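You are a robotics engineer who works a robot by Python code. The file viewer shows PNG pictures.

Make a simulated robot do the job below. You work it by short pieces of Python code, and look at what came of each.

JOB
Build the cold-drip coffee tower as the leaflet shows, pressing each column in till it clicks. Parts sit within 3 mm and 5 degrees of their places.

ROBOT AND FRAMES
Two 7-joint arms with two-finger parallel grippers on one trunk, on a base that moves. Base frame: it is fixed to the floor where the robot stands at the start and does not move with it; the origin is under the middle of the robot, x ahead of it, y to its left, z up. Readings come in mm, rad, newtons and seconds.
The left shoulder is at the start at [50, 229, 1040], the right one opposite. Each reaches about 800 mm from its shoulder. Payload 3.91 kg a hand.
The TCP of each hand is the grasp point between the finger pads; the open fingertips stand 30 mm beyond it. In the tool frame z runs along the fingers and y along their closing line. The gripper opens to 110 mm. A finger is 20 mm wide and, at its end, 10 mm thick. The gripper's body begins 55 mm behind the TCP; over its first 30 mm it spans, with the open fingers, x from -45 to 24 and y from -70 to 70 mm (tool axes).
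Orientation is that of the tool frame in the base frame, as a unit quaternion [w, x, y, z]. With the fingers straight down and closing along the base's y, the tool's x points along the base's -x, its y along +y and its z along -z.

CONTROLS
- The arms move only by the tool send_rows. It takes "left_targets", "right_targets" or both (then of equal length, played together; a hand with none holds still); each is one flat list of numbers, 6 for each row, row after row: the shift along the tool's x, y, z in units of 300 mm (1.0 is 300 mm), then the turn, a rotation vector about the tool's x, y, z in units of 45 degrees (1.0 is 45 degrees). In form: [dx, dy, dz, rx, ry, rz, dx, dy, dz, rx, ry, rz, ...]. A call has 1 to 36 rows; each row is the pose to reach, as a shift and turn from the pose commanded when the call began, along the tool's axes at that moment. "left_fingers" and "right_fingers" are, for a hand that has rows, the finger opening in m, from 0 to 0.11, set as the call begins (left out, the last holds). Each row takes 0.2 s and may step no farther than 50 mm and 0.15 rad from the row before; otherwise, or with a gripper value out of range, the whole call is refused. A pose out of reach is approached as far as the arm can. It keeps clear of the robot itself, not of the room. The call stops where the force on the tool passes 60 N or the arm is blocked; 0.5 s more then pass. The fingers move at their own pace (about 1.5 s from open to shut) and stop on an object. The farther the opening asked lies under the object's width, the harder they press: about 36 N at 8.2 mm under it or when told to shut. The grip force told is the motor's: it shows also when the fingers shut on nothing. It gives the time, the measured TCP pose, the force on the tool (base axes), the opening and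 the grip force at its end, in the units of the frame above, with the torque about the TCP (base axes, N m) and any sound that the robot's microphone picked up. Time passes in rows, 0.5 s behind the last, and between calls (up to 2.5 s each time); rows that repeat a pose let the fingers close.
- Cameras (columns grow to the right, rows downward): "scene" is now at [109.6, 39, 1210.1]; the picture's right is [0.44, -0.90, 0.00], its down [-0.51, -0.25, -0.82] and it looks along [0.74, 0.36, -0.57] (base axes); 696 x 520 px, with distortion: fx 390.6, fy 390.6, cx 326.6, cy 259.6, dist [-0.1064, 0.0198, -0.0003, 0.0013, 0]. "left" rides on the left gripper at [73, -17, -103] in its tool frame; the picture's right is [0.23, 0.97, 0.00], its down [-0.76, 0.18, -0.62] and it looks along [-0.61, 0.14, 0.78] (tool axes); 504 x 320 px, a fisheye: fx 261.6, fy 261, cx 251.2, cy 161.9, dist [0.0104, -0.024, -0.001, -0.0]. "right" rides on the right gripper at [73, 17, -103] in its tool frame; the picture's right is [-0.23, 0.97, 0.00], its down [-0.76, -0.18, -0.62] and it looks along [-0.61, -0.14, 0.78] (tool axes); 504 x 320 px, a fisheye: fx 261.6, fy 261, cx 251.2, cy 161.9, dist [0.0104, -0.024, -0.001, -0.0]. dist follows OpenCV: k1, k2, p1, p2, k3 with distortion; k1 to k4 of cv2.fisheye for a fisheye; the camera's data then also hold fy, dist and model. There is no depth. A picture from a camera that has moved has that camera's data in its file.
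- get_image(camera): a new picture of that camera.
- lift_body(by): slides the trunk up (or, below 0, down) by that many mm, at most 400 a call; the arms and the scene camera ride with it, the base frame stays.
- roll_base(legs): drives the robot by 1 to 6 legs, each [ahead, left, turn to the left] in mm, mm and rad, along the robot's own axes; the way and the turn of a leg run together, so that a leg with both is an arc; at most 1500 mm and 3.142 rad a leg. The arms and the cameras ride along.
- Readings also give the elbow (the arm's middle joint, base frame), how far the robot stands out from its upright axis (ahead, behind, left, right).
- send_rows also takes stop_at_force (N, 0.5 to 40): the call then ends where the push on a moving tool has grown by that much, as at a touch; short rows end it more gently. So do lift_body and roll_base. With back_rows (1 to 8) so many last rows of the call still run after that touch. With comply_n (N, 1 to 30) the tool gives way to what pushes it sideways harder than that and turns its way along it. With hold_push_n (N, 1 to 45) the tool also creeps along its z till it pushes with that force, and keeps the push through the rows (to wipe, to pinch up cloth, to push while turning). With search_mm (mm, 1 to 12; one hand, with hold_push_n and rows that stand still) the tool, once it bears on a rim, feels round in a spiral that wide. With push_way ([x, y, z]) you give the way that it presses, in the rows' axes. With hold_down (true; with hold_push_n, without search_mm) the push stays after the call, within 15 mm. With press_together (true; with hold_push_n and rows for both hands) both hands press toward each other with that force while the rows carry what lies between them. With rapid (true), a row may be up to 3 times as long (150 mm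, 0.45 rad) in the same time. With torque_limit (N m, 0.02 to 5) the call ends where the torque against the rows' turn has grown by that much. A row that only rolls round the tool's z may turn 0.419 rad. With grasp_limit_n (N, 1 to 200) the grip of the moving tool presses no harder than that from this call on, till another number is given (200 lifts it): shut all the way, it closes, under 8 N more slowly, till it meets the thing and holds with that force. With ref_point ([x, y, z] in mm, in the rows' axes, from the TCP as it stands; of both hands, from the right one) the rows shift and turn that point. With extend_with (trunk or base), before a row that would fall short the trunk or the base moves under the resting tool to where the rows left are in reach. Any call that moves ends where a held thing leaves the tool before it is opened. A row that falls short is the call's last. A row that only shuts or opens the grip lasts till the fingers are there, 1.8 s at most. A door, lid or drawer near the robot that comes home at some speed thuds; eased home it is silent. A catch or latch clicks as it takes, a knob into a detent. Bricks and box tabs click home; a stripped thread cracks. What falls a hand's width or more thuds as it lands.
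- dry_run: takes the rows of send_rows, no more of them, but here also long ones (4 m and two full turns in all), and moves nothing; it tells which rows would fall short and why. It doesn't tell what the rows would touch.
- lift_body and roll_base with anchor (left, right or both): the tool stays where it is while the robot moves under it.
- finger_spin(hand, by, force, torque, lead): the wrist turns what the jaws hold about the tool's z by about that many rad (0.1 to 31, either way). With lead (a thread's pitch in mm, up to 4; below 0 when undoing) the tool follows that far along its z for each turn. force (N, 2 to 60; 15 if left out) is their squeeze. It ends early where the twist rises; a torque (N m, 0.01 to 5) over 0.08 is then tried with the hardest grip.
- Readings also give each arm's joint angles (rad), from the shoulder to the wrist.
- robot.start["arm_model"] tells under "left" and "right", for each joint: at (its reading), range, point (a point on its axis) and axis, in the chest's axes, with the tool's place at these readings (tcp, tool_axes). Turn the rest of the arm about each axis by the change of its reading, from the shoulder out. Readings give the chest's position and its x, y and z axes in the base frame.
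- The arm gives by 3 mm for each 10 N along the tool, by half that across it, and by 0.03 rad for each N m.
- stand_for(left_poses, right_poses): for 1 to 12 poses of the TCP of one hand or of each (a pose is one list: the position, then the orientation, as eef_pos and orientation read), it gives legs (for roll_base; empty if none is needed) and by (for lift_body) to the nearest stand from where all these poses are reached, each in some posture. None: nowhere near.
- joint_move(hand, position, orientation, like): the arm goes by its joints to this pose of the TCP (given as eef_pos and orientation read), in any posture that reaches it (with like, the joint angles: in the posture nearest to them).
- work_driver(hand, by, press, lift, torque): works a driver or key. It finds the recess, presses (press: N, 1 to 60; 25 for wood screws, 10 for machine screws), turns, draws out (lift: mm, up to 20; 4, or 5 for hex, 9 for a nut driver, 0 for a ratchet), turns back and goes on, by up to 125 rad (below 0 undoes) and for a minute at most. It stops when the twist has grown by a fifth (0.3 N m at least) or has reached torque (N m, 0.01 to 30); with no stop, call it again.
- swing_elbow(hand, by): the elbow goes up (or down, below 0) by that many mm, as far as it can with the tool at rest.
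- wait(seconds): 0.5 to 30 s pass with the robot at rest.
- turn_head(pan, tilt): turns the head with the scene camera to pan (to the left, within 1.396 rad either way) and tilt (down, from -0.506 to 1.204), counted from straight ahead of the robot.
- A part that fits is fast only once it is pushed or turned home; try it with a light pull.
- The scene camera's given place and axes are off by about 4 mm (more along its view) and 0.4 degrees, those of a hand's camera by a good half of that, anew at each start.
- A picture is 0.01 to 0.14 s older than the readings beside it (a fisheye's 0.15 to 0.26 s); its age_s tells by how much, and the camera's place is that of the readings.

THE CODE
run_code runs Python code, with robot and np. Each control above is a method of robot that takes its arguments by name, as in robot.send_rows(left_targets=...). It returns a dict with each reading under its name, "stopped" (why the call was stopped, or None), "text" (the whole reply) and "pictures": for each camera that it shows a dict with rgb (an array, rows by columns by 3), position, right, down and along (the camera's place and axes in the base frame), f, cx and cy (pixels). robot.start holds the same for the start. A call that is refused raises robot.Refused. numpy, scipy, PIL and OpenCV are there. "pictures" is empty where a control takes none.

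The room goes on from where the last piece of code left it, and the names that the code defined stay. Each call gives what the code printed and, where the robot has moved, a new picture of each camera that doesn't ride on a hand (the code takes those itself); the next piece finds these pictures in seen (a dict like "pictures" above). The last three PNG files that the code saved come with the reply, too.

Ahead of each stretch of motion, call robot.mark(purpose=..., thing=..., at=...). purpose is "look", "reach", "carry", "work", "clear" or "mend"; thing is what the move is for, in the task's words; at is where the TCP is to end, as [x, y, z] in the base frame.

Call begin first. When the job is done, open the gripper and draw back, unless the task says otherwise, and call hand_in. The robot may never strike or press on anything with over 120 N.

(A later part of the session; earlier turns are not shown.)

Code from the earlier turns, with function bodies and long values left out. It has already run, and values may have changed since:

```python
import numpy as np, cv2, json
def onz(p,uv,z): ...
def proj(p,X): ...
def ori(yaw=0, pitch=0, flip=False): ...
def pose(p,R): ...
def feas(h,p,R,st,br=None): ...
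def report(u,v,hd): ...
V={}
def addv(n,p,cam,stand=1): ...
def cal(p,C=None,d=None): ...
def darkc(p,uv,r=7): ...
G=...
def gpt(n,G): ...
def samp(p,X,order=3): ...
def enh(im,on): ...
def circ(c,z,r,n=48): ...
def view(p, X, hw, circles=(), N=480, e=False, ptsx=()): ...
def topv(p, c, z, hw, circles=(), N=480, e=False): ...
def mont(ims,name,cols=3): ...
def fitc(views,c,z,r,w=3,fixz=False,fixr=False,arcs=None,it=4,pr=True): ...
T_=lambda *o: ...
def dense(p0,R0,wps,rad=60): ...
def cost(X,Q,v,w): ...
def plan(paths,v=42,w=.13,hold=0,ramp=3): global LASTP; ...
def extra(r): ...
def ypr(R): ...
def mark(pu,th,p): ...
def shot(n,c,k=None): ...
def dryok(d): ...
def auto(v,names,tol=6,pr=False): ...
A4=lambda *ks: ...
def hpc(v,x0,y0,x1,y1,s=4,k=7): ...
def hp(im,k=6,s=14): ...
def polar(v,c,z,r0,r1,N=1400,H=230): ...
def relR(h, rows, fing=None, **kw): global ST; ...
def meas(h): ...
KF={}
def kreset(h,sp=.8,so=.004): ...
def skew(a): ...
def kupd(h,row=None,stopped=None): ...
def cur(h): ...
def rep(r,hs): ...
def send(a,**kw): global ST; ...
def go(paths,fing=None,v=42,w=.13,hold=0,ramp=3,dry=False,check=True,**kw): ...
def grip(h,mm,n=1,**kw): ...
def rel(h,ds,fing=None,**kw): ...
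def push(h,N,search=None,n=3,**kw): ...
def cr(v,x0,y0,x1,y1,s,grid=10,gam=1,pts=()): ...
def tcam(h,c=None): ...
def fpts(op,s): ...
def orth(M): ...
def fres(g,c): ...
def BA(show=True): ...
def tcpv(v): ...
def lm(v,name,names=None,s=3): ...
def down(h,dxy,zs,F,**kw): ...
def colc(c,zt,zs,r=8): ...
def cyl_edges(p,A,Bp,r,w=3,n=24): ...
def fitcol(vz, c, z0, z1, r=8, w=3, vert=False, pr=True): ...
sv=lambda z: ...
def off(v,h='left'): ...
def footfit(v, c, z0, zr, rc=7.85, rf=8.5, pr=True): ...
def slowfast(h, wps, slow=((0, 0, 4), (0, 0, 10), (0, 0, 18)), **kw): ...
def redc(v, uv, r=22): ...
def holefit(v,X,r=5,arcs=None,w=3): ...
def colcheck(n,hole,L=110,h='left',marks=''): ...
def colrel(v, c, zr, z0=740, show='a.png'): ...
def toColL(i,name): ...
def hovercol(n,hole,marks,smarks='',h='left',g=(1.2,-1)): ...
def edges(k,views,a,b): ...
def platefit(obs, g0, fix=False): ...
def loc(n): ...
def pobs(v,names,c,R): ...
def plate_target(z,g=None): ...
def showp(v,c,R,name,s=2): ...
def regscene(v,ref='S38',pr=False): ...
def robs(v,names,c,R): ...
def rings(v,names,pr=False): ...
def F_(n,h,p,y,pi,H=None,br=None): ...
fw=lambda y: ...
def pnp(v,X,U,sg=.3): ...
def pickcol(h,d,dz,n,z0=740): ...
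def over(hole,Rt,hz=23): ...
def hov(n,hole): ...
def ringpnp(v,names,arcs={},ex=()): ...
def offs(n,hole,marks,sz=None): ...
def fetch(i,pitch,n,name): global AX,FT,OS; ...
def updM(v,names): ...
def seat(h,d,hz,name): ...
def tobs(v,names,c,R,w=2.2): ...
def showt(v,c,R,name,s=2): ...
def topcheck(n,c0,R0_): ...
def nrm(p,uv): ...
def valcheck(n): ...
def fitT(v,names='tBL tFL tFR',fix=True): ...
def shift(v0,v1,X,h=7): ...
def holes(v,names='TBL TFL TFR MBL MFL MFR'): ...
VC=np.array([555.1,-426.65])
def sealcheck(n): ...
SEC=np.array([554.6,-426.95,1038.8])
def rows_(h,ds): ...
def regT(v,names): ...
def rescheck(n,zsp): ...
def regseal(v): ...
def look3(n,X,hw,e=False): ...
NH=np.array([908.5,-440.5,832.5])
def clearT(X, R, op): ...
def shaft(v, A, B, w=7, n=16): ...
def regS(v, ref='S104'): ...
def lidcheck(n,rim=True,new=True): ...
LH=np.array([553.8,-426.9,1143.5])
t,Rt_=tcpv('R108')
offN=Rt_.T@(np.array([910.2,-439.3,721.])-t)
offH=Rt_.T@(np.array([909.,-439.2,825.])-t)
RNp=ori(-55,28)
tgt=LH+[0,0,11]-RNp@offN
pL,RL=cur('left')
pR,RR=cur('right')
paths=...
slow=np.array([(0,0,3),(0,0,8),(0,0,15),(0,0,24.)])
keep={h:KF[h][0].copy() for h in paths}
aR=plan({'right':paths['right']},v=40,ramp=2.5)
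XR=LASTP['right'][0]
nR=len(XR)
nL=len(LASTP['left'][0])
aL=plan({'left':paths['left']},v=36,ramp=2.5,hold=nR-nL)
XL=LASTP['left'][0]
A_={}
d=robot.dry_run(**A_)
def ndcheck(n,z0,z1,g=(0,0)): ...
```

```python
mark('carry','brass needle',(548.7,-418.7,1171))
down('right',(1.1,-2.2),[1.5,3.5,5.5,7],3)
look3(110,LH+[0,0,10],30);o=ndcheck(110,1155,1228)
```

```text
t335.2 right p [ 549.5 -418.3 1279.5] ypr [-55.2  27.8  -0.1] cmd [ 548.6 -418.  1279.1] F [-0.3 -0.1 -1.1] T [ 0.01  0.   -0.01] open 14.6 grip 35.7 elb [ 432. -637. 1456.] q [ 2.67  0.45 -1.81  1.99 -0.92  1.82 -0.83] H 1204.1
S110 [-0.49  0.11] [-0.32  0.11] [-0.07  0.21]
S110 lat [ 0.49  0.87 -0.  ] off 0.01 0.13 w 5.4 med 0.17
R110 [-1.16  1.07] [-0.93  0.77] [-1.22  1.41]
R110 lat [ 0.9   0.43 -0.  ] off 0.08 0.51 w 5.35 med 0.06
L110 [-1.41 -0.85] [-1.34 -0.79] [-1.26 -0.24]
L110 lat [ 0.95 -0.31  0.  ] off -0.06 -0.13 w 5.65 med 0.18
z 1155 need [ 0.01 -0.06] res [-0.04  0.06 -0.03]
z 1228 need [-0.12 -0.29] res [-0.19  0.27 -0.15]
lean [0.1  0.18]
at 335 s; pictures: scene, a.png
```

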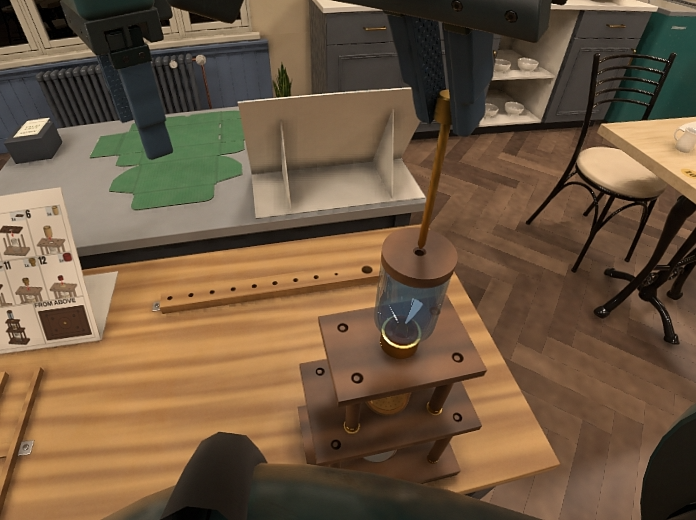

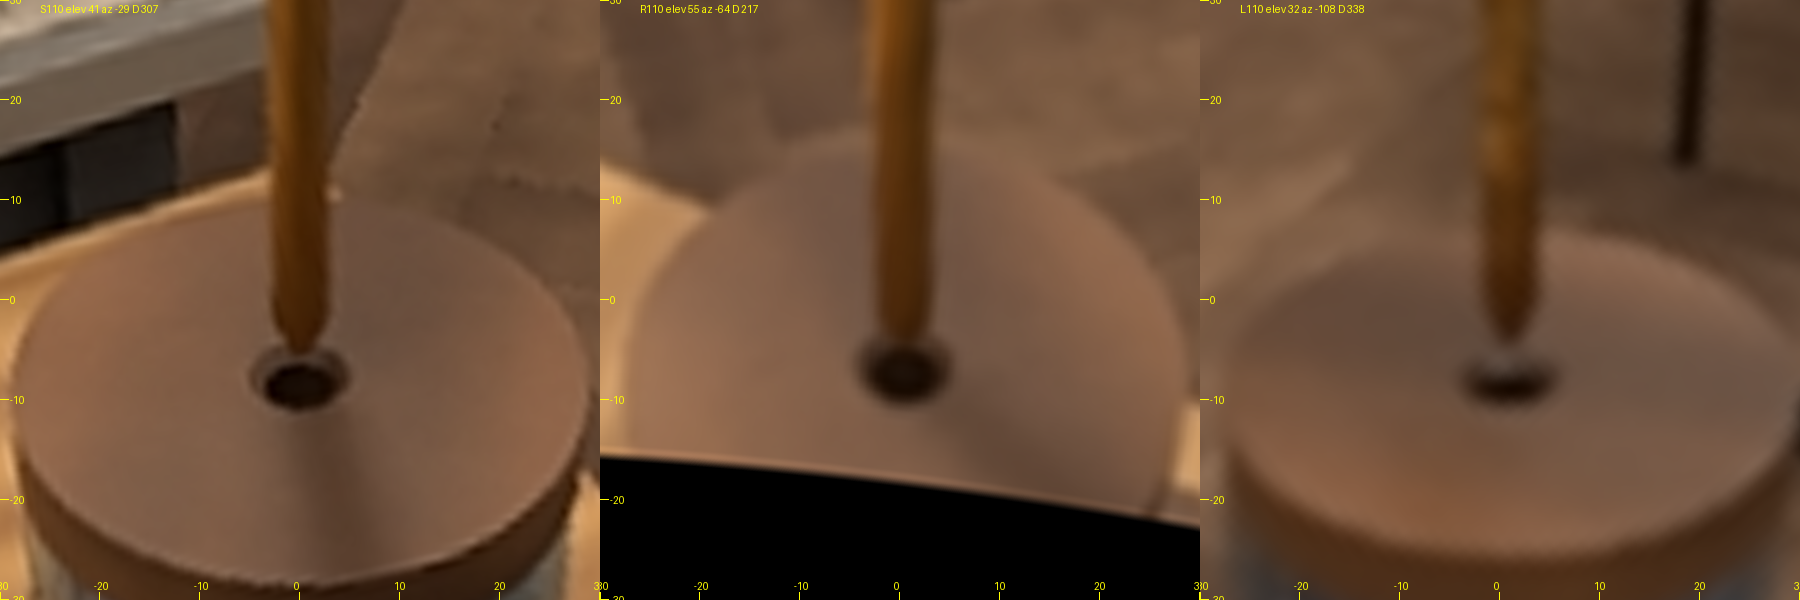

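```python
down('right',(0,0),[1.5,3.5,5.5,8,11,14.5,18.5,23,28,33,38,43,48,53,57,60],3)
look3(111,LH+[0,0,-10],70)
try:o=ndcheck(111,1151,1172)
except Exception as e:print(e)
```

```text
t338.8 right p [ 548.9 -416.3 1220.2] ypr [-55.2  27.8  -0.1] cmd [ 548.7 -417.7 1219.3] F [ 0.   0.4 -0.4] T [-0.02  0.01 -0.01] open 14.6 grip 36.0 elb [ 446. -634. 1450.] q [ 2.6   0.44 -1.86  2.14 -0.98  1.68 -0.71] H 1202.2
S111 [-0.12 -1.07] [-0.47 -0.05] [ 0.2  -0.37]
S111 lat [ 0.49  0.87 -0.  ] off 0.47 0.54 w 5.7 med 0.05
R111 [-1.77  1.85] [-1.44  1.69] [-1.63  2.08]
R111 lat [ 0.9   0.43 -0.  ] off 0.38 0.14 w 5.4 med 0.05
L111 [-3.08 -5.55] [-1.36 -1.53] [-1.5  -0.69]
L111 lat [ 0.95 -0.31  0.  ] off -0.41 -0.65 w 5.45 med 0.06
z 1151 need [ 0.09 -0.72] res [-0.11  0.16 -0.1 ]
z 1172 need [ 0.35 -0.87] res [-0.06  0.08 -0.05]
lean [-0.7   0.43]
at 339 s; pictures: scene, a.png
```

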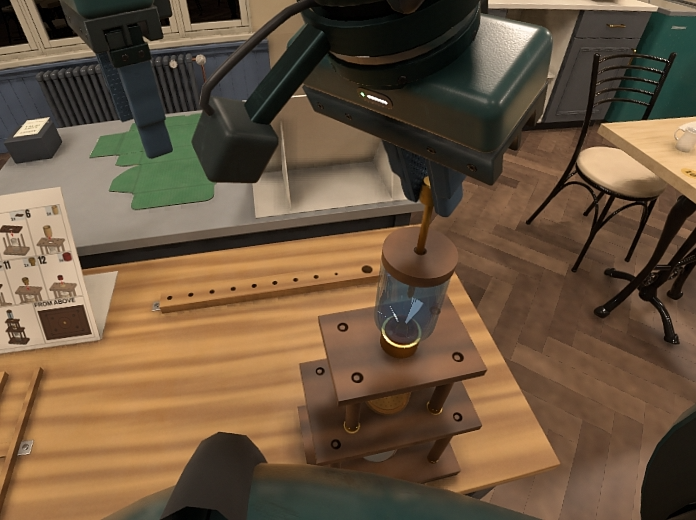

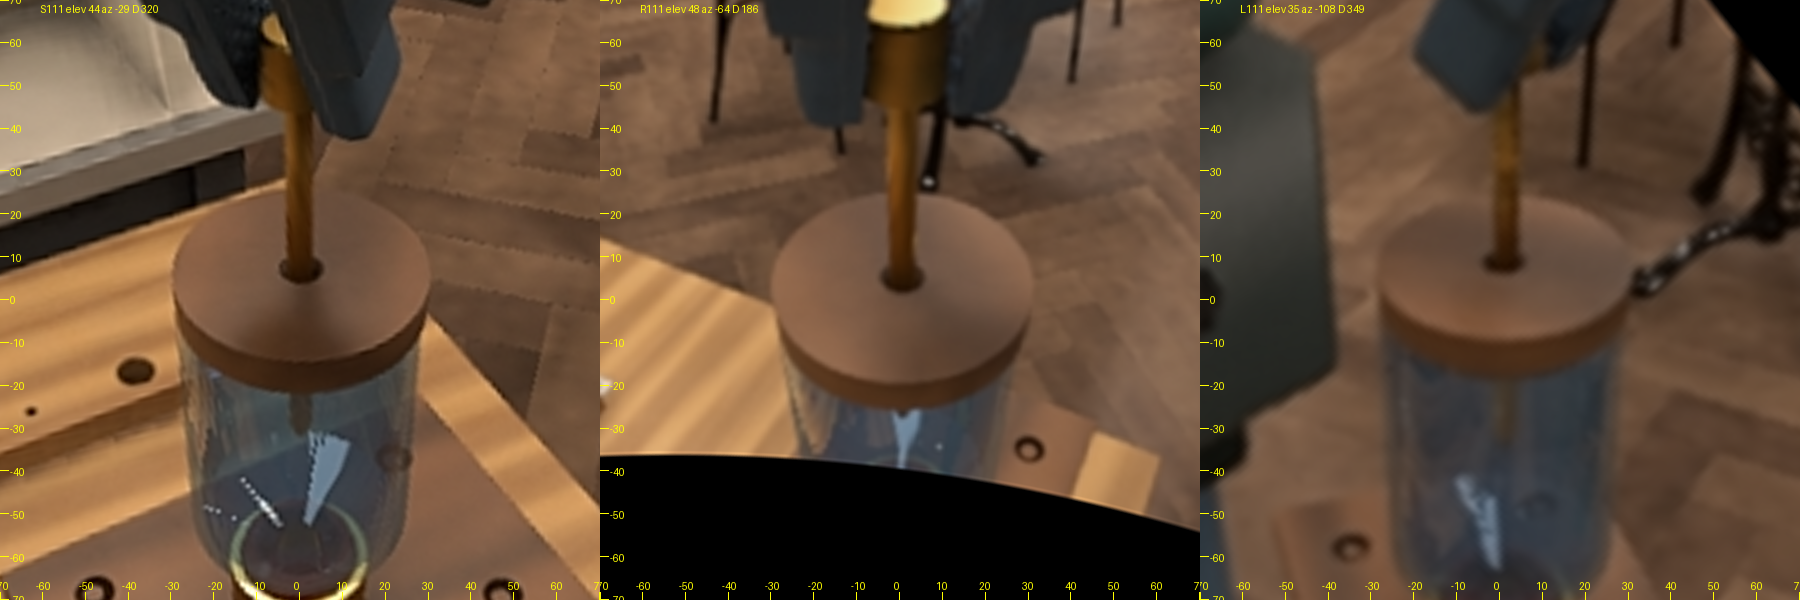

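```python
down('right',(0.2,-.5),[3,7.5,12.5,17.5,22.5,27.5,32,36,39.5,42,43.5,45,46.3,47.6,49,50.3,51.6],3)
look3(112,LH+[0,0,0],40)
mont([view(v,LH+[0,0,-55],85,N=600) for v in('S112','R112','L112')],'b.png')
```

```text
t341.9 right p [ 548.1 -416.1 1174.2] ypr [-55.2  27.8  -0.1] cmd [ 548.1 -416.1 1174.2] F [ 0.5 -0.7  0.9] T [ 0.   -0.03 -0.04] open 14.6 grip 36.0 elb [ 463. -625. 1441.] q [ 2.55  0.41 -1.92  2.23 -1.06  1.58 -0.62] H 1202.4
   ! ["stopped in row 13 (right hand): the force on the tool changed by as much as was asked; the commanded pose now lies on the row's line, as far along as the tool got"]
at 342 s; pictures: scene, a.png, b.png
```

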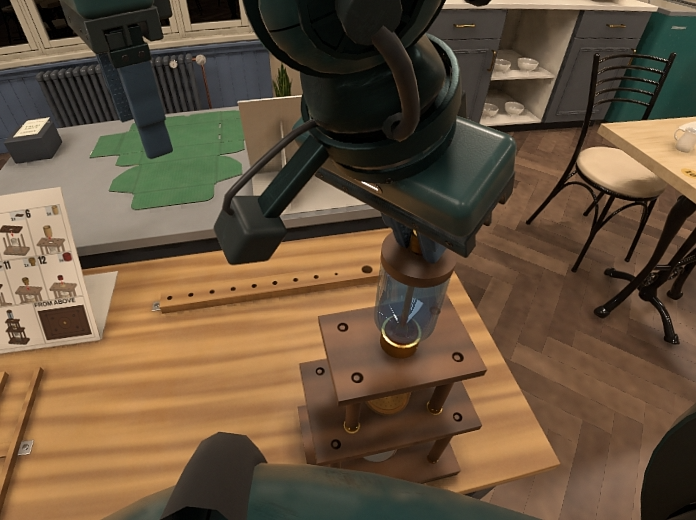

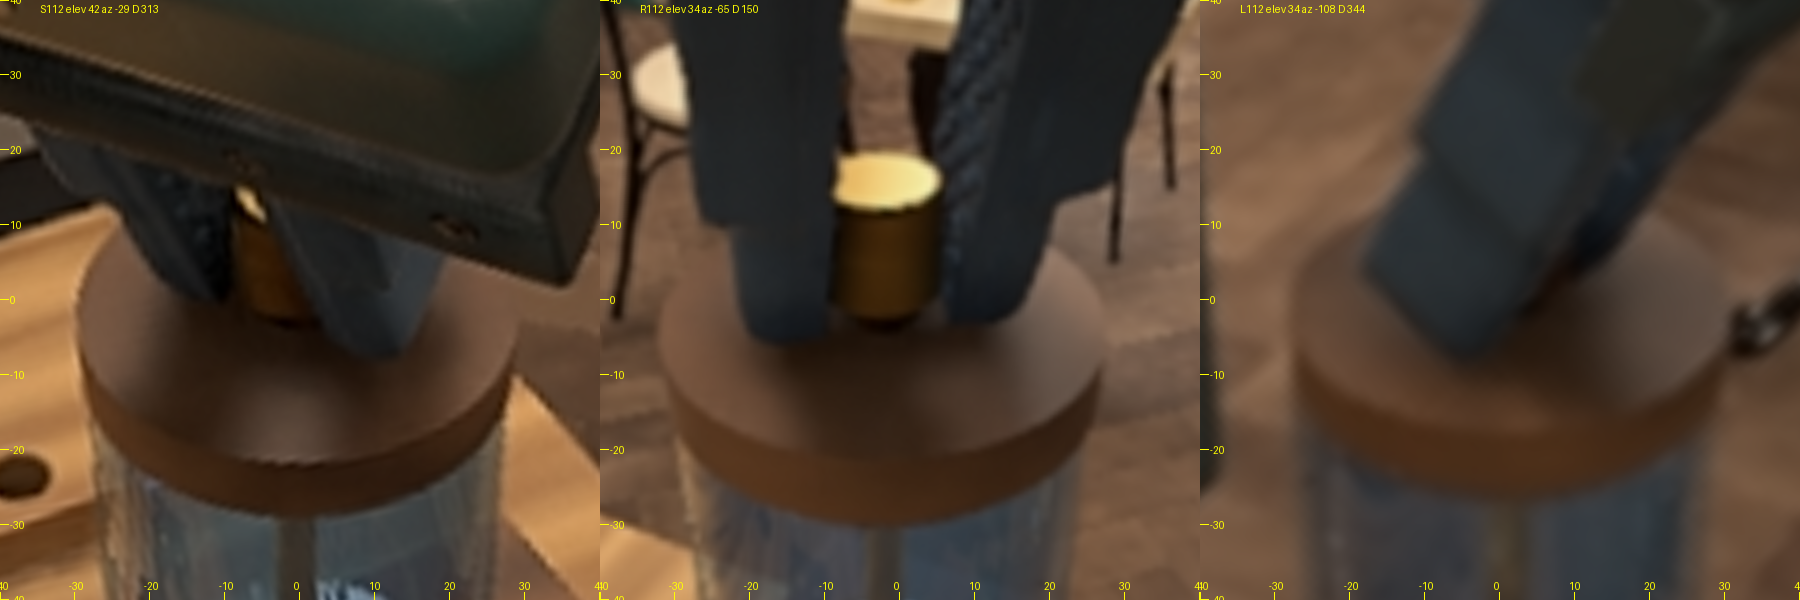

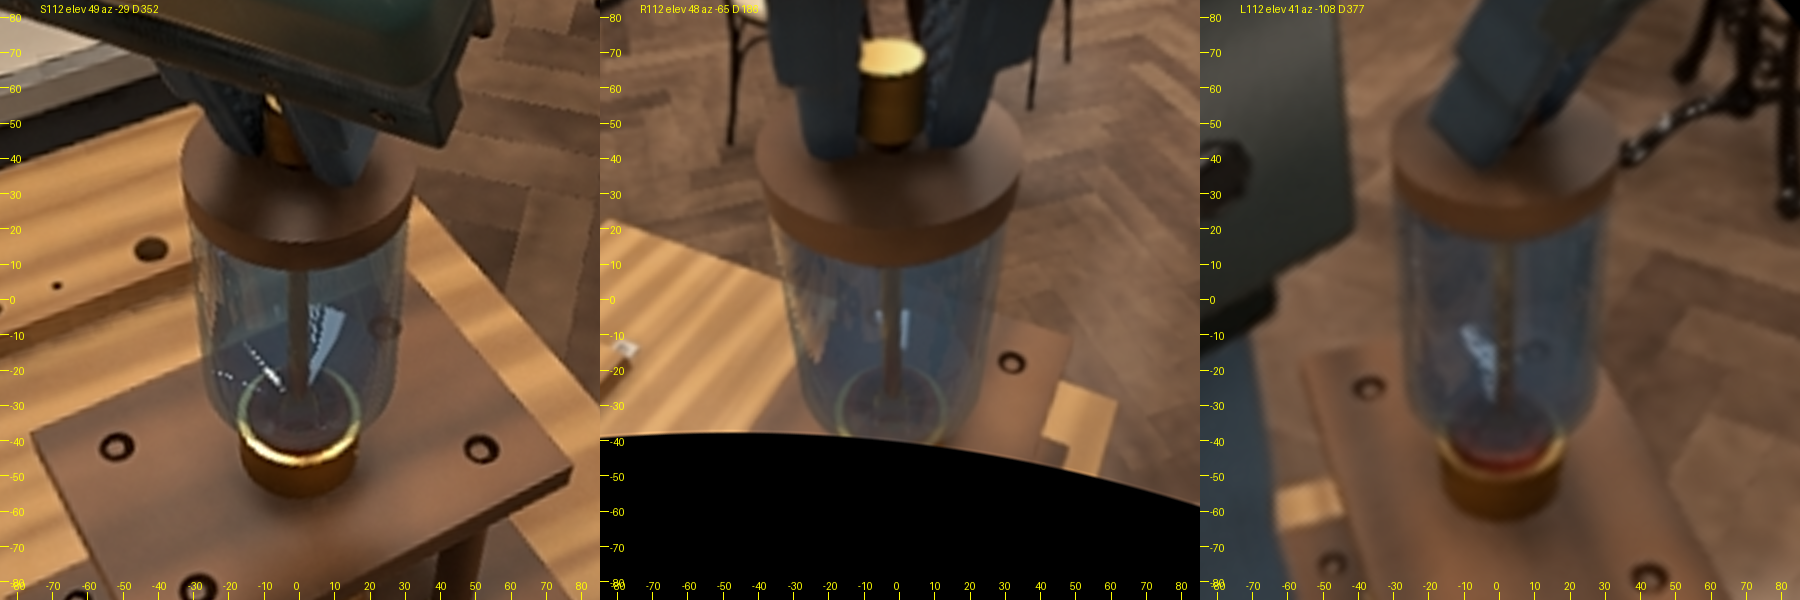

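```python
mark('clear','brass needle',cur('right')[0]+[0,0,1])
rel('right',[(0,0,.6),(0,0,1),(0,0,1)],fing=40)
look3(113,LH+[0,0,0],40)
mont([view(v,LH+[0,0,-55],85,N=600) for v in('S113','R113','L113')],'b.png')
```

```text
t343.1 right p [ 547.5 -417.1 1176. ] ypr [-55.2  27.8  -0.1] cmd [ 547.8 -416.5 1175.6] F [-0.6  0.6  0. ] T [-0.02 -0.04  0.  ] open 40.4 grip 0.1 elb [ 464. -627. 1439.] q [ 2.55  0.41 -1.92  2.23 -1.05  1.58 -0.62] H 1202.4
at 343 s; pictures: scene, a.png, b.png
```

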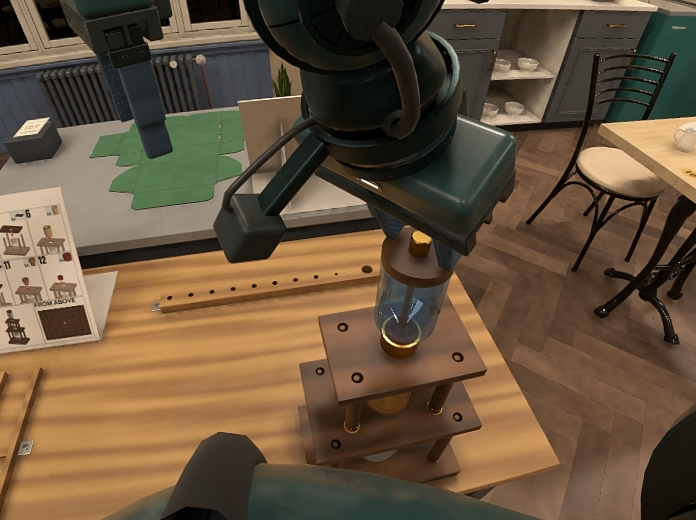

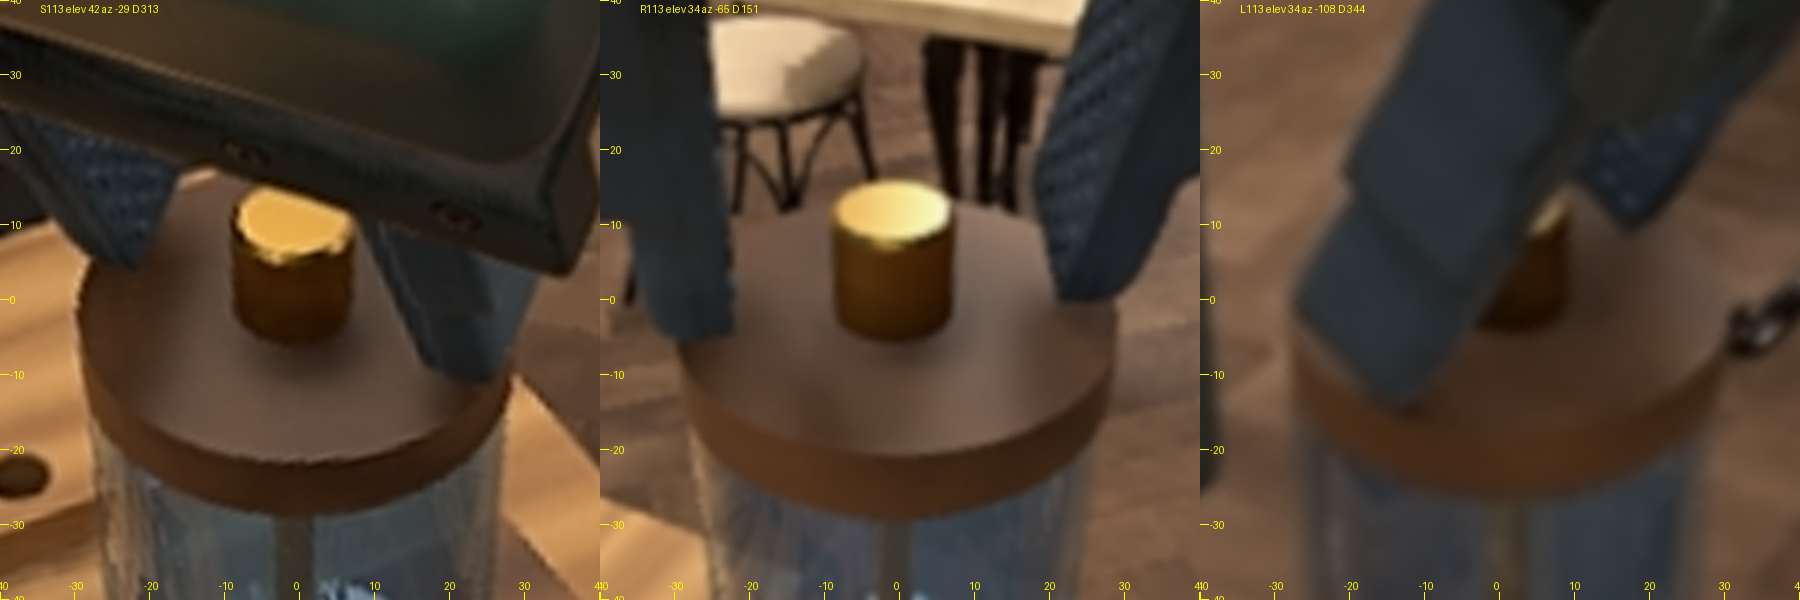

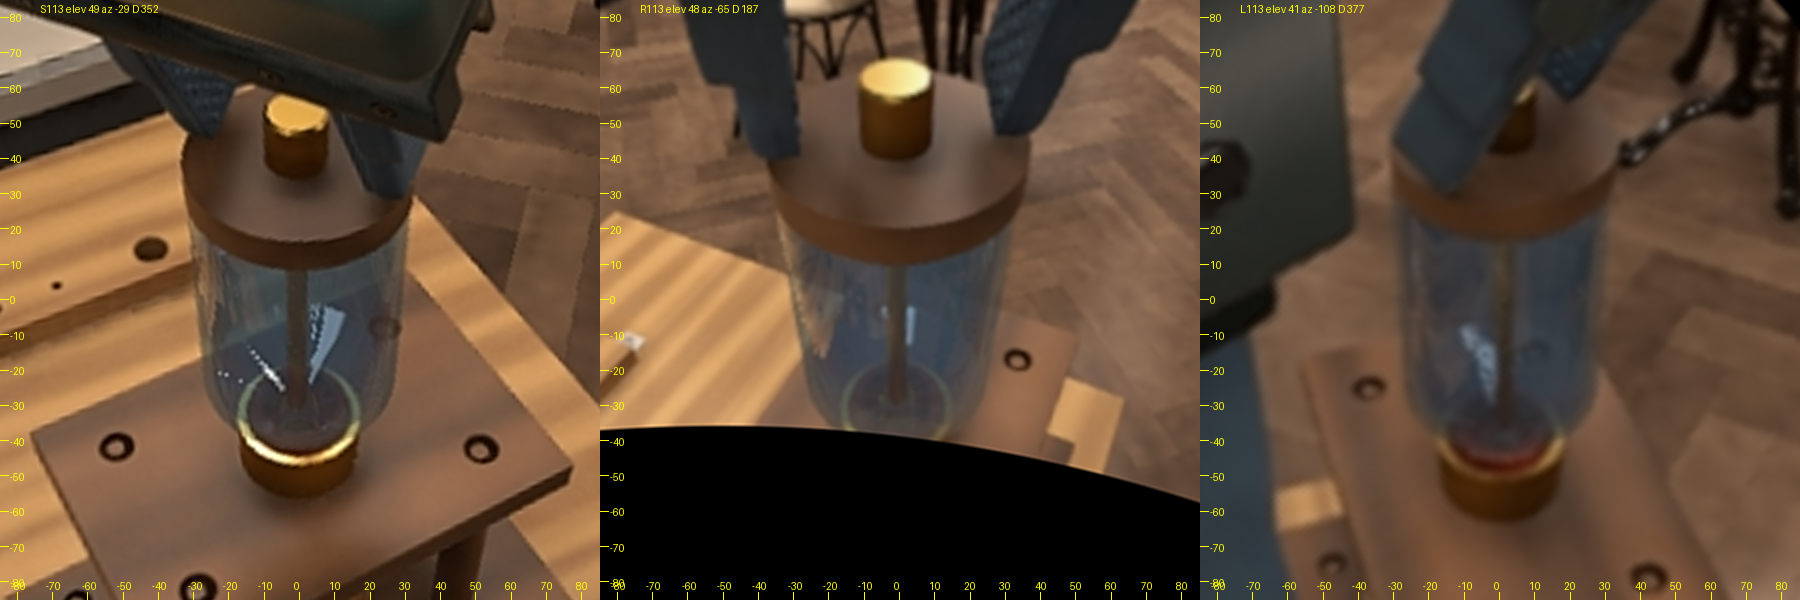

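```python
def final(n,rn=None):
    S,L='S%d'%n,'L%d'%n
    regS(S);holes(S,'TBL TFL TFR MBL MFL MFR');regT(L,'TBL TFL TBR')
    vs=[S,L]
    if rn:regT('R%d'%n,rn);vs.append('R%d'%n)
    xb=fitc(vs,LH,1133.4,29.4,w=2.5,fixr=True,arcs=[(-180,-105),(105,180)])
    xv=fitc([S,L],VC,1013.5,19.2,w=2,fixr=True,arcs=[(-180,-110),(110,180)])
    xn=fitc(vs,xb,1143.5,8,w=1.8,fixr=True,arcs=[(-180,-120),(120,180)])
    print('lid-base',xb[:2]-G['b'][:2],'valve-base',xv[:2]-G['b'][:2],'needle-base',xn[:2]-G['b'][:2])
    return xb,xv,xn
xb,xv,xn=final(113,'TFR');lm('L113','a.png',A4('T','M','b'))
```

```text
reg S113 13 [ 0.09 -0.02 -0.13  0.04  0.07  0.61] max px 0.14
{'T': array([ 554.41, -427.03]), 'M': array([ 554.39, -426.78])}
pnp L113 [ 0.17  0.14  0.21 -0.21  0.35  0.1 ] max px 0.06
pnp L113 [ 0.16  0.16  0.23 -0.27  0.34  0.12] max px 0.06
pnp R113 [-0.78  0.44  0.03 -0.39 -0.64 -0.45] max px 0.04
pnp R113 [-0.75  0.44  0.04 -0.39 -0.62 -0.44] max px 0.04
circle ['S113', 'L113', 'R113'] [ 553.45 -426.65 1133.36   29.4 ] n 90 med 0.18
circle ['S113', 'L113'] [ 554.07 -426.95 1013.73   19.2 ] n 56 med 0.18
circle ['S113', 'L113', 'R113'] [ 552.8  -425.68 1143.99    8.  ] n 71 med 0.16
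lid-base [-2.   -0.59] valve-base [-1.38 -0.89] needle-base [-2.65  0.37]
at 343 s; pictures: a.png
```

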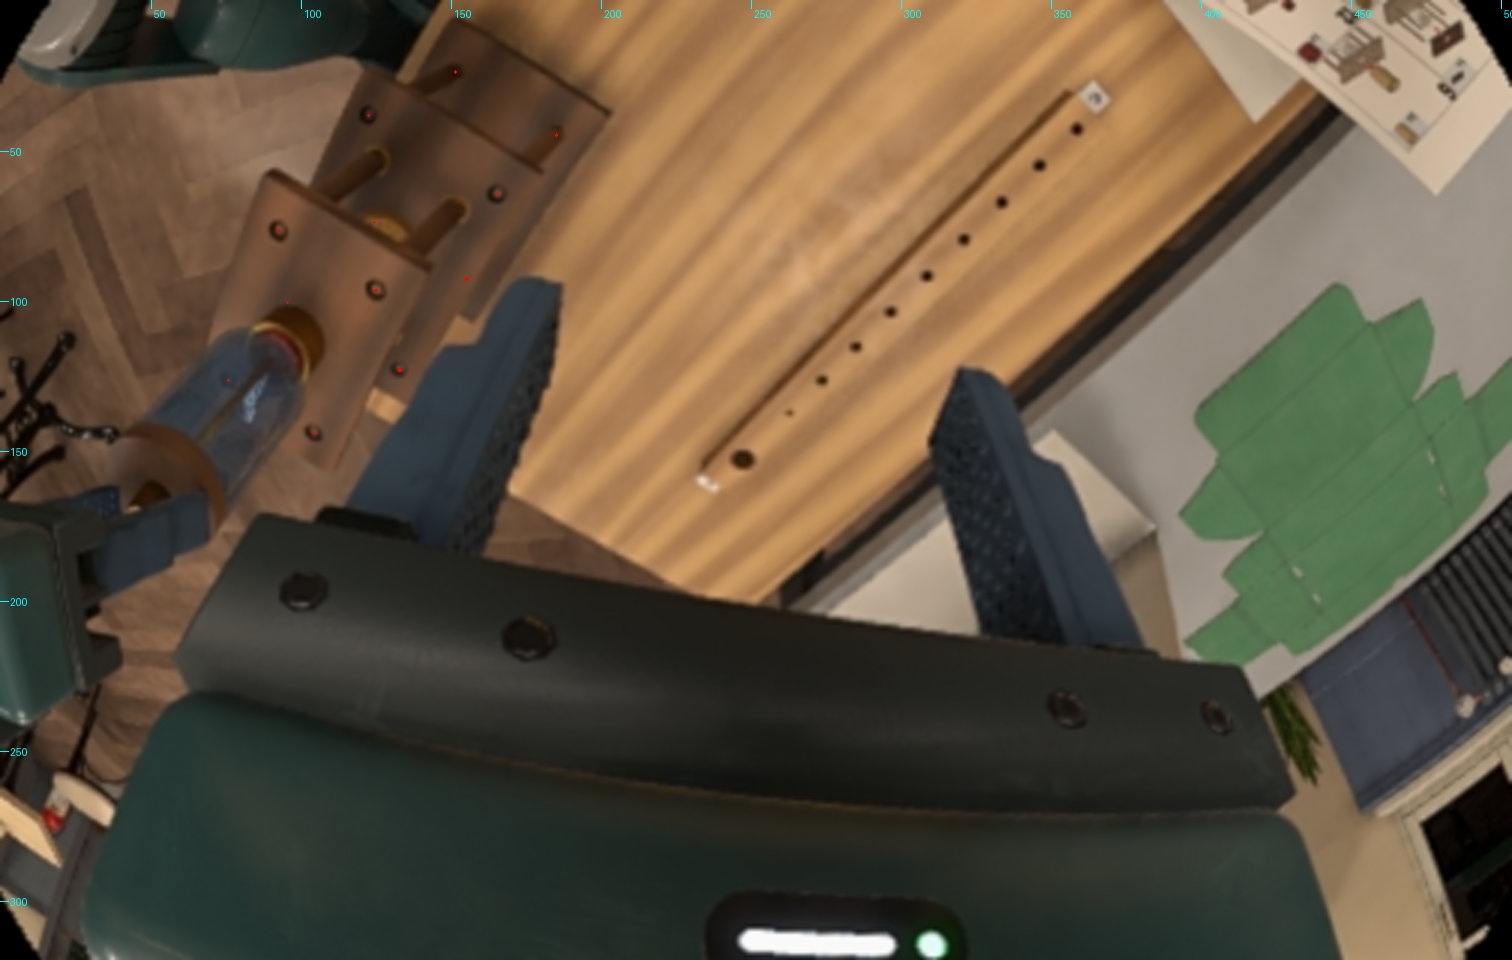

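```python
t,Rt_=tcpv('R113');print('head in hand',Rt_.T@(np.r_[xn[:2],1150.5]-t),t)
mark('work','brass needle',cur('right')[0]+[1.6,-.1,0])
rel('right',[(0,0,0)]*4+[(.8,-.05,0),(1.6,-.1,0)],fing=0,grasp_limit_n=16)
look3(114,LH+[0,0,0],40)
xb,xv,xn=final(114,'TFR')
t2,Rt2=tcpv('R114');print(t2-t)
```

```text
head in hand [ 3.21 -0.36 27.54] [ 547.39 -417.19 1176.33]
t345.9 right p [ 550.4 -418.3 1175.9] ypr [-55.2  27.8  -0.1] cmd [ 549.7 -417.2 1175.7] F [ 1.  -0.6  0.1] T [0.01 0.   0.03] open 14.9 grip 13.2 elb [ 462. -629. 1443.] q [ 2.55  0.41 -1.92  2.23 -1.06  1.58 -0.63] H 1202.4
reg S114 13 [-0.04 -0.02 -0.12  0.04  0.12  0.47] max px 0.12
{'T': array([ 554.5 , -427.09]), 'M': array([ 554.97, -426.12])}
pnp L114 [ 0.19  0.12  0.2  -0.25  0.34  0.1 ] max px 0.04
pnp L114 [ 0.19  0.12  0.2  -0.27  0.32  0.09] max px 0.04
pnp R114 [-0.45 -0.06 -0.15  0.13 -0.42 -0.19] max px 0.02
pnp R114 [-0.42 -0.1  -0.17  0.16 -0.39 -0.17] max px 0.02
circle ['S114', 'L114', 'R114'] [ 553.6  -426.93 1133.39   29.4 ] n 88 med 0.21
circle ['S114', 'L114'] [ 554.14 -427.04 1013.68   19.2 ] n 56 med 0.16
circle ['S114', 'L114', 'R114'] [ 555.51 -428.14 1141.77    8.  ] n 65 med 0.35
lid-base [-1.86 -0.88] valve-base [-1.32 -0.98] needle-base [ 0.06 -2.08]
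[ 0.15 -0.28  0.23]
at 346 s; pictures: scene, a.png
```

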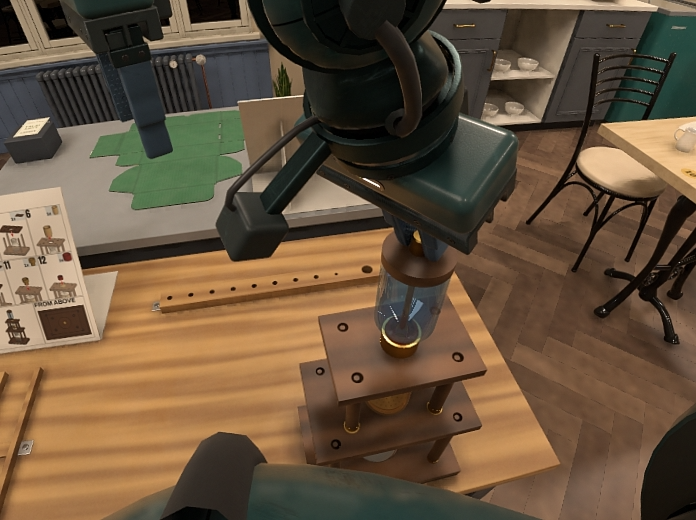

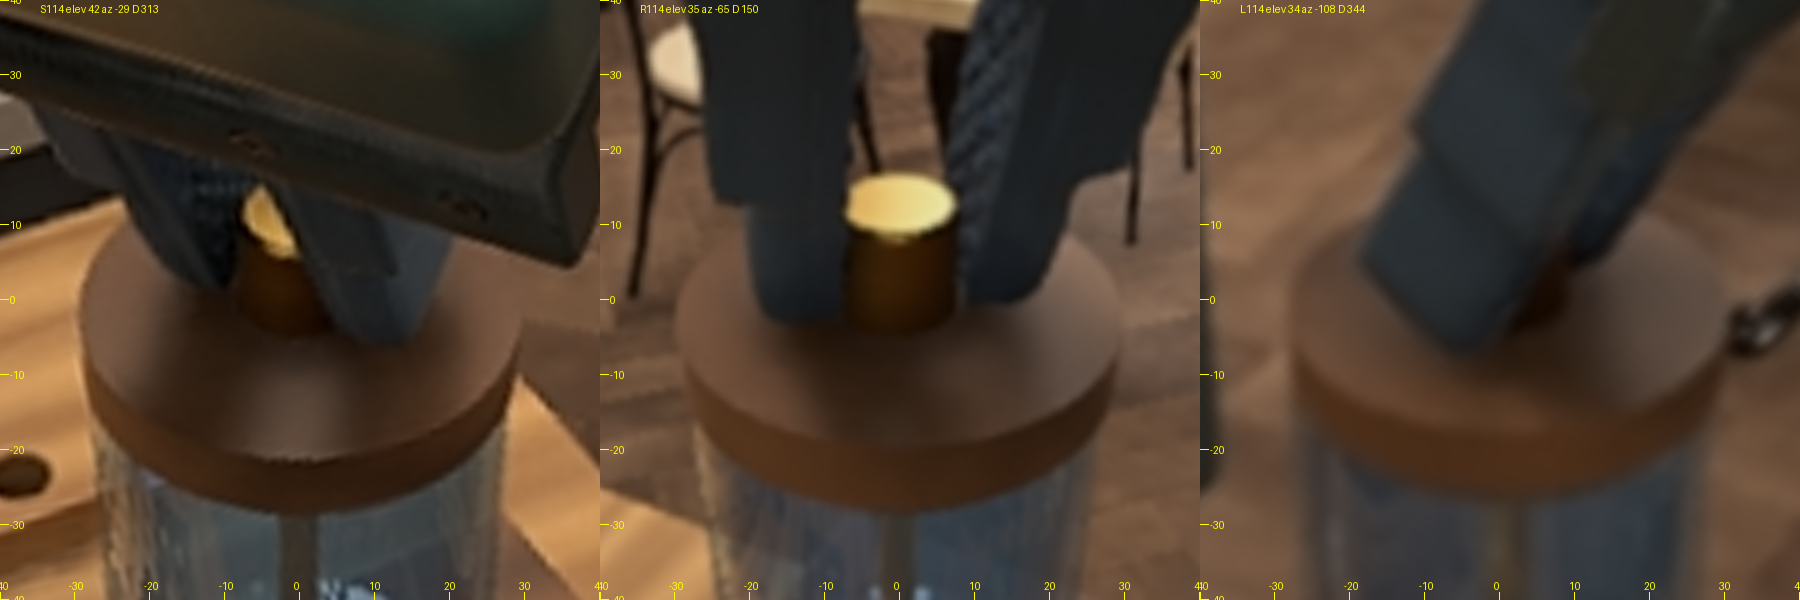

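```python
def ndshaft(n,vs='SRL'):
    PL=[shaft(c+str(n),np.r_[LH[:2],1062],np.r_[LH[:2],1100],w=5) for c in vs]
    A=np.array([[n_[0],n_[1]] for n_,o in PL])
    for z in(1062,1100,1143):
        b=np.array([n_@o-n_[2]*z for n_,o in PL]);s=np.linalg.lstsq(A,b,rcond=None)[0];print(n,'z',z,'needle-base',s-G['b'][:2],'res',A@s-b)
ndshaft(113);ndshaft(114)
print(tcpv('R113')[0],tcpv('R114')[0])
```

```text
S113 lat [ 0.49  0.87 -0.  ] off -0.0 0.84 w 6.05 med 0.15
R113 lat [ 0.9   0.43 -0.  ] off -0.41 -0.21 w 5.199999999999999 med 0.11
L113 lat [ 0.95 -0.31  0.  ] off -0.96 -0.8 w 5.25 med 0.25
113 z 1062 needle-base [-2.45 -0.36] res [-0.06  0.09 -0.05]
113 z 1100 needle-base [-2.25  0.27] res [ 0.12 -0.17  0.1 ]
113 z 1143 needle-base [-2.01  0.99] res [ 0.33 -0.47  0.28]
S114 lat [ 0.49  0.87 -0.  ] off 0.32 0.08 w 5.6 med 0.06
R114 lat [ 0.9   0.43 -0.  ] off -0.73 -0.06 w 4.9 med 0.13
L114 lat [ 0.95 -0.31  0.  ] off -0.91 -0.96 w 5.4 med 0.3
114 z 1062 needle-base [-2.54 -0.18] res [ 0.17 -0.24  0.14]
114 z 1100 needle-base [-2.32 -0.19] res [-0.17  0.23 -0.13]
114 z 1143 needle-base [-2.06 -0.2 ] res [-0.55  0.77 -0.43]
[ 547.39 -417.19 1176.33] [ 547.55 -417.47 1176.56]
at 346 s; pictures: none, as the robot has not moved
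```

```python
mark('work','brass needle',cur('right')[0]+[1.0,.4,0])
rel('right',[(.5,.2,0),(1.0,.4,0)],stop_at_force=3)
look3(115,LH+[0,0,0],40)
xb,xv,xn=final(115,'TFR');ndshaft(115);print(tcpv('R115')[0])
```

```text
t346.6 right p [ 550.7 -418.  1176.3] ypr [-55.2  27.8  -0.1] cmd [ 550.7 -417.1 1175.8] F [-0.2  0.6  0.2] T [-0.05  0.02  0.01] open 14.9 grip 12.8 elb [ 468. -628. 1440.] q [ 2.54  0.41 -1.92  2.22 -1.06  1.59 -0.63] H 1202.4
reg S115 13 [ 0.11 -0.01 -0.15 -0.03  0.03  0.54] max px 0.13
{'T': array([ 554.54, -427.02]), 'M': array([ 554.76, -426.5 ])}
pnp L115 [ 0.17  0.15  0.18 -0.25  0.28  0.12] max px 0.06
pnp L115 [ 0.18  0.15  0.18 -0.25  0.28  0.16] max px 0.08
pnp R115 [-1.69  1.82  0.42 -1.54 -1.15 -1.05] max px 0.09
pnp R115 [-1.68  1.8   0.42 -1.53 -1.14 -1.04] max px 0.09
circle ['S115', 'L115', 'R115'] [ 554.87 -426.41 1133.7    29.4 ] n 88 med 0.35
circle ['S115', 'L115'] [ 554.09 -426.99 1013.7    19.2 ] n 56 med 0.21
circle ['S115', 'L115', 'R115'] [ 554.38 -426.18 1145.21    8.  ] n 68 med 0.26
lid-base [-0.58 -0.36] valve-base [-1.37 -0.94] needle-base [-1.08 -0.13]
S115 lat [ 0.49  0.87 -0.  ] off 1.46 1.2 w 5.6 med 0.04
R115 lat [ 0.9   0.43 -0.  ] off 0.75 0.49 w 5.1 med 0.14
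L115 lat [ 0.95 -0.31  0.  ] off 0.86 1.36 w 5.55 med 0.09
115 z 1062 needle-base [-0.76 -0.  ] res [ 0.29 -0.42  0.25]
115 z 1100 needle-base [-0.55 -0.59] res [ 0.43 -0.62  0.37]
115 z 1143 needle-base [-0.3  -1.25] res [ 0.59 -0.86  0.51]
[ 548.82 -417.83 1177.6 ]
at 347 s; pictures: scene, a.png
```

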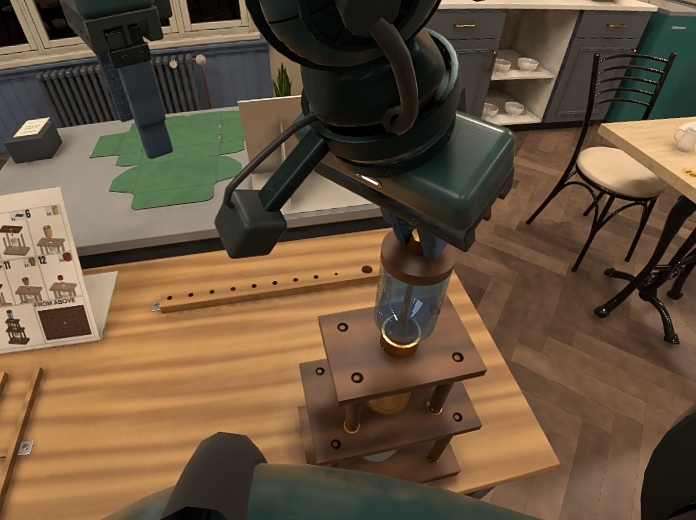

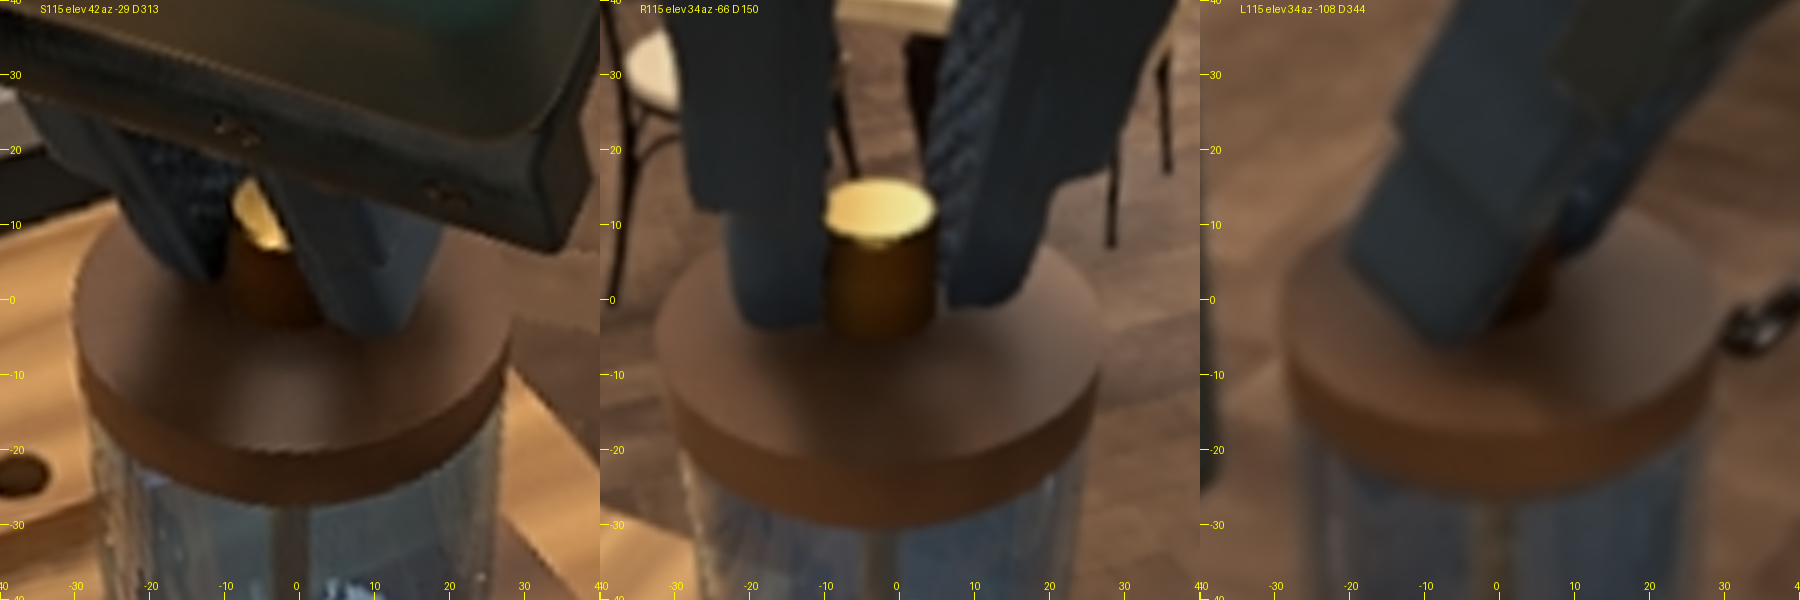

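```python
mark('clear','brass needle',(730,-590,1240))
grip('right',50)
pR,RR=cur('right')
go({'right':[(pR+[0,0,75],RR,35),(np.array([730,-590,1240.]),ori(-40,28),0)]},fing={'right':78},v=36)
shot('S116','scene',10);shot('L116','left');shot('R116','right')
xb,xv,xn=final(116);ndshaft(116,'SL')
for v in('S116','L116'):
    footfit(v,SEC,0,(1056,1080),rc=29.1);footfit(v,SEC,0,(1105,1128),rc=29.1)
mont([view('S116',(555,-427,1010),170,N=900),view('L116',(555,-427,1000),190,N=900)],'a.png')
mont([view('S116',(555,-427,1090),75,N=700),view('L116',(555,-427,1090),75,N=700)],'b.png')
```

```text
t347.3 right p [ 549.8 -416.  1176.4] ypr [-55.2  27.8  -0.1] cmd [ 550.7 -417.1 1175.8] F [ 0.2 -0.  -0.8] T [0.   0.   0.01] open 50.5 grip 0.0 elb [ 462. -623. 1439.] q [ 2.54  0.41 -1.92  2.22 -1.06  1.59 -0.63] H 1202.4
t350.1 right p [ 730.2 -590.4 1242.7] ypr [-39.8  28.   -0.2] cmd [ 730.  -590.  1240.7] F [-0.2  0.3 -0.8] T [ 0.01 -0.03  0.01] open 78.0 grip 0.1 elb [ 451. -736. 1367.] q [ 2.42  0.83 -2.03  1.74 -1.49  1.65 -1.67] H 1202.6
reg S116 13 [-0.07 -0.12 -0.16  0.01  0.22  0.42] max px 0.14
{'T': array([ 554.55, -427.01]), 'M': array([ 554.73, -426.43])}
pnp L116 [ 0.32  0.24  0.3  -0.38  0.59  0.13] max px 0.09
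pnp L116 [ 0.3   0.24  0.32 -0.32  0.62  0.07] max px 0.08
circle ['S116', 'L116'] [ 555.   -426.84 1133.39   29.4 ] n 60 med 0.21
circle ['S116', 'L116'] [ 554.11 -426.96 1013.6    19.2 ] n 56 med 0.19
circle ['S116', 'L116'] [ 555.04 -426.52 1143.99    8.  ] n 48 med 0.19
lid-base [-0.46 -0.79] valve-base [-1.35 -0.91] needle-base [-0.41 -0.47]
S116 lat [ 0.49  0.87 -0.  ] off 1.27 0.93 w 5.45 med 0.06
L116 lat [ 0.95 -0.31  0.  ] off 1.4 0.11 w 5.6 med 0.63
116 z 1062 needle-base [ 0.01 -0.33] res [-0.  0.]
116 z 1100 needle-base [-1.24 -0.01] res [-0.  0.]
116 z 1143 needle-base [-2.66  0.35] res [0. 0.]
foot [ 554.49 -427.15] r 29.15 med 0.1
foot [ 554.57 -427.01] r 29.02 med 0.15
foot [ 554.43 -426.9 ] r 28.57 med 0.11
foot [ 554.13 -426.8 ] r 28.45 med 0.11
at 350 s; pictures: scene, a.png, b.png
```

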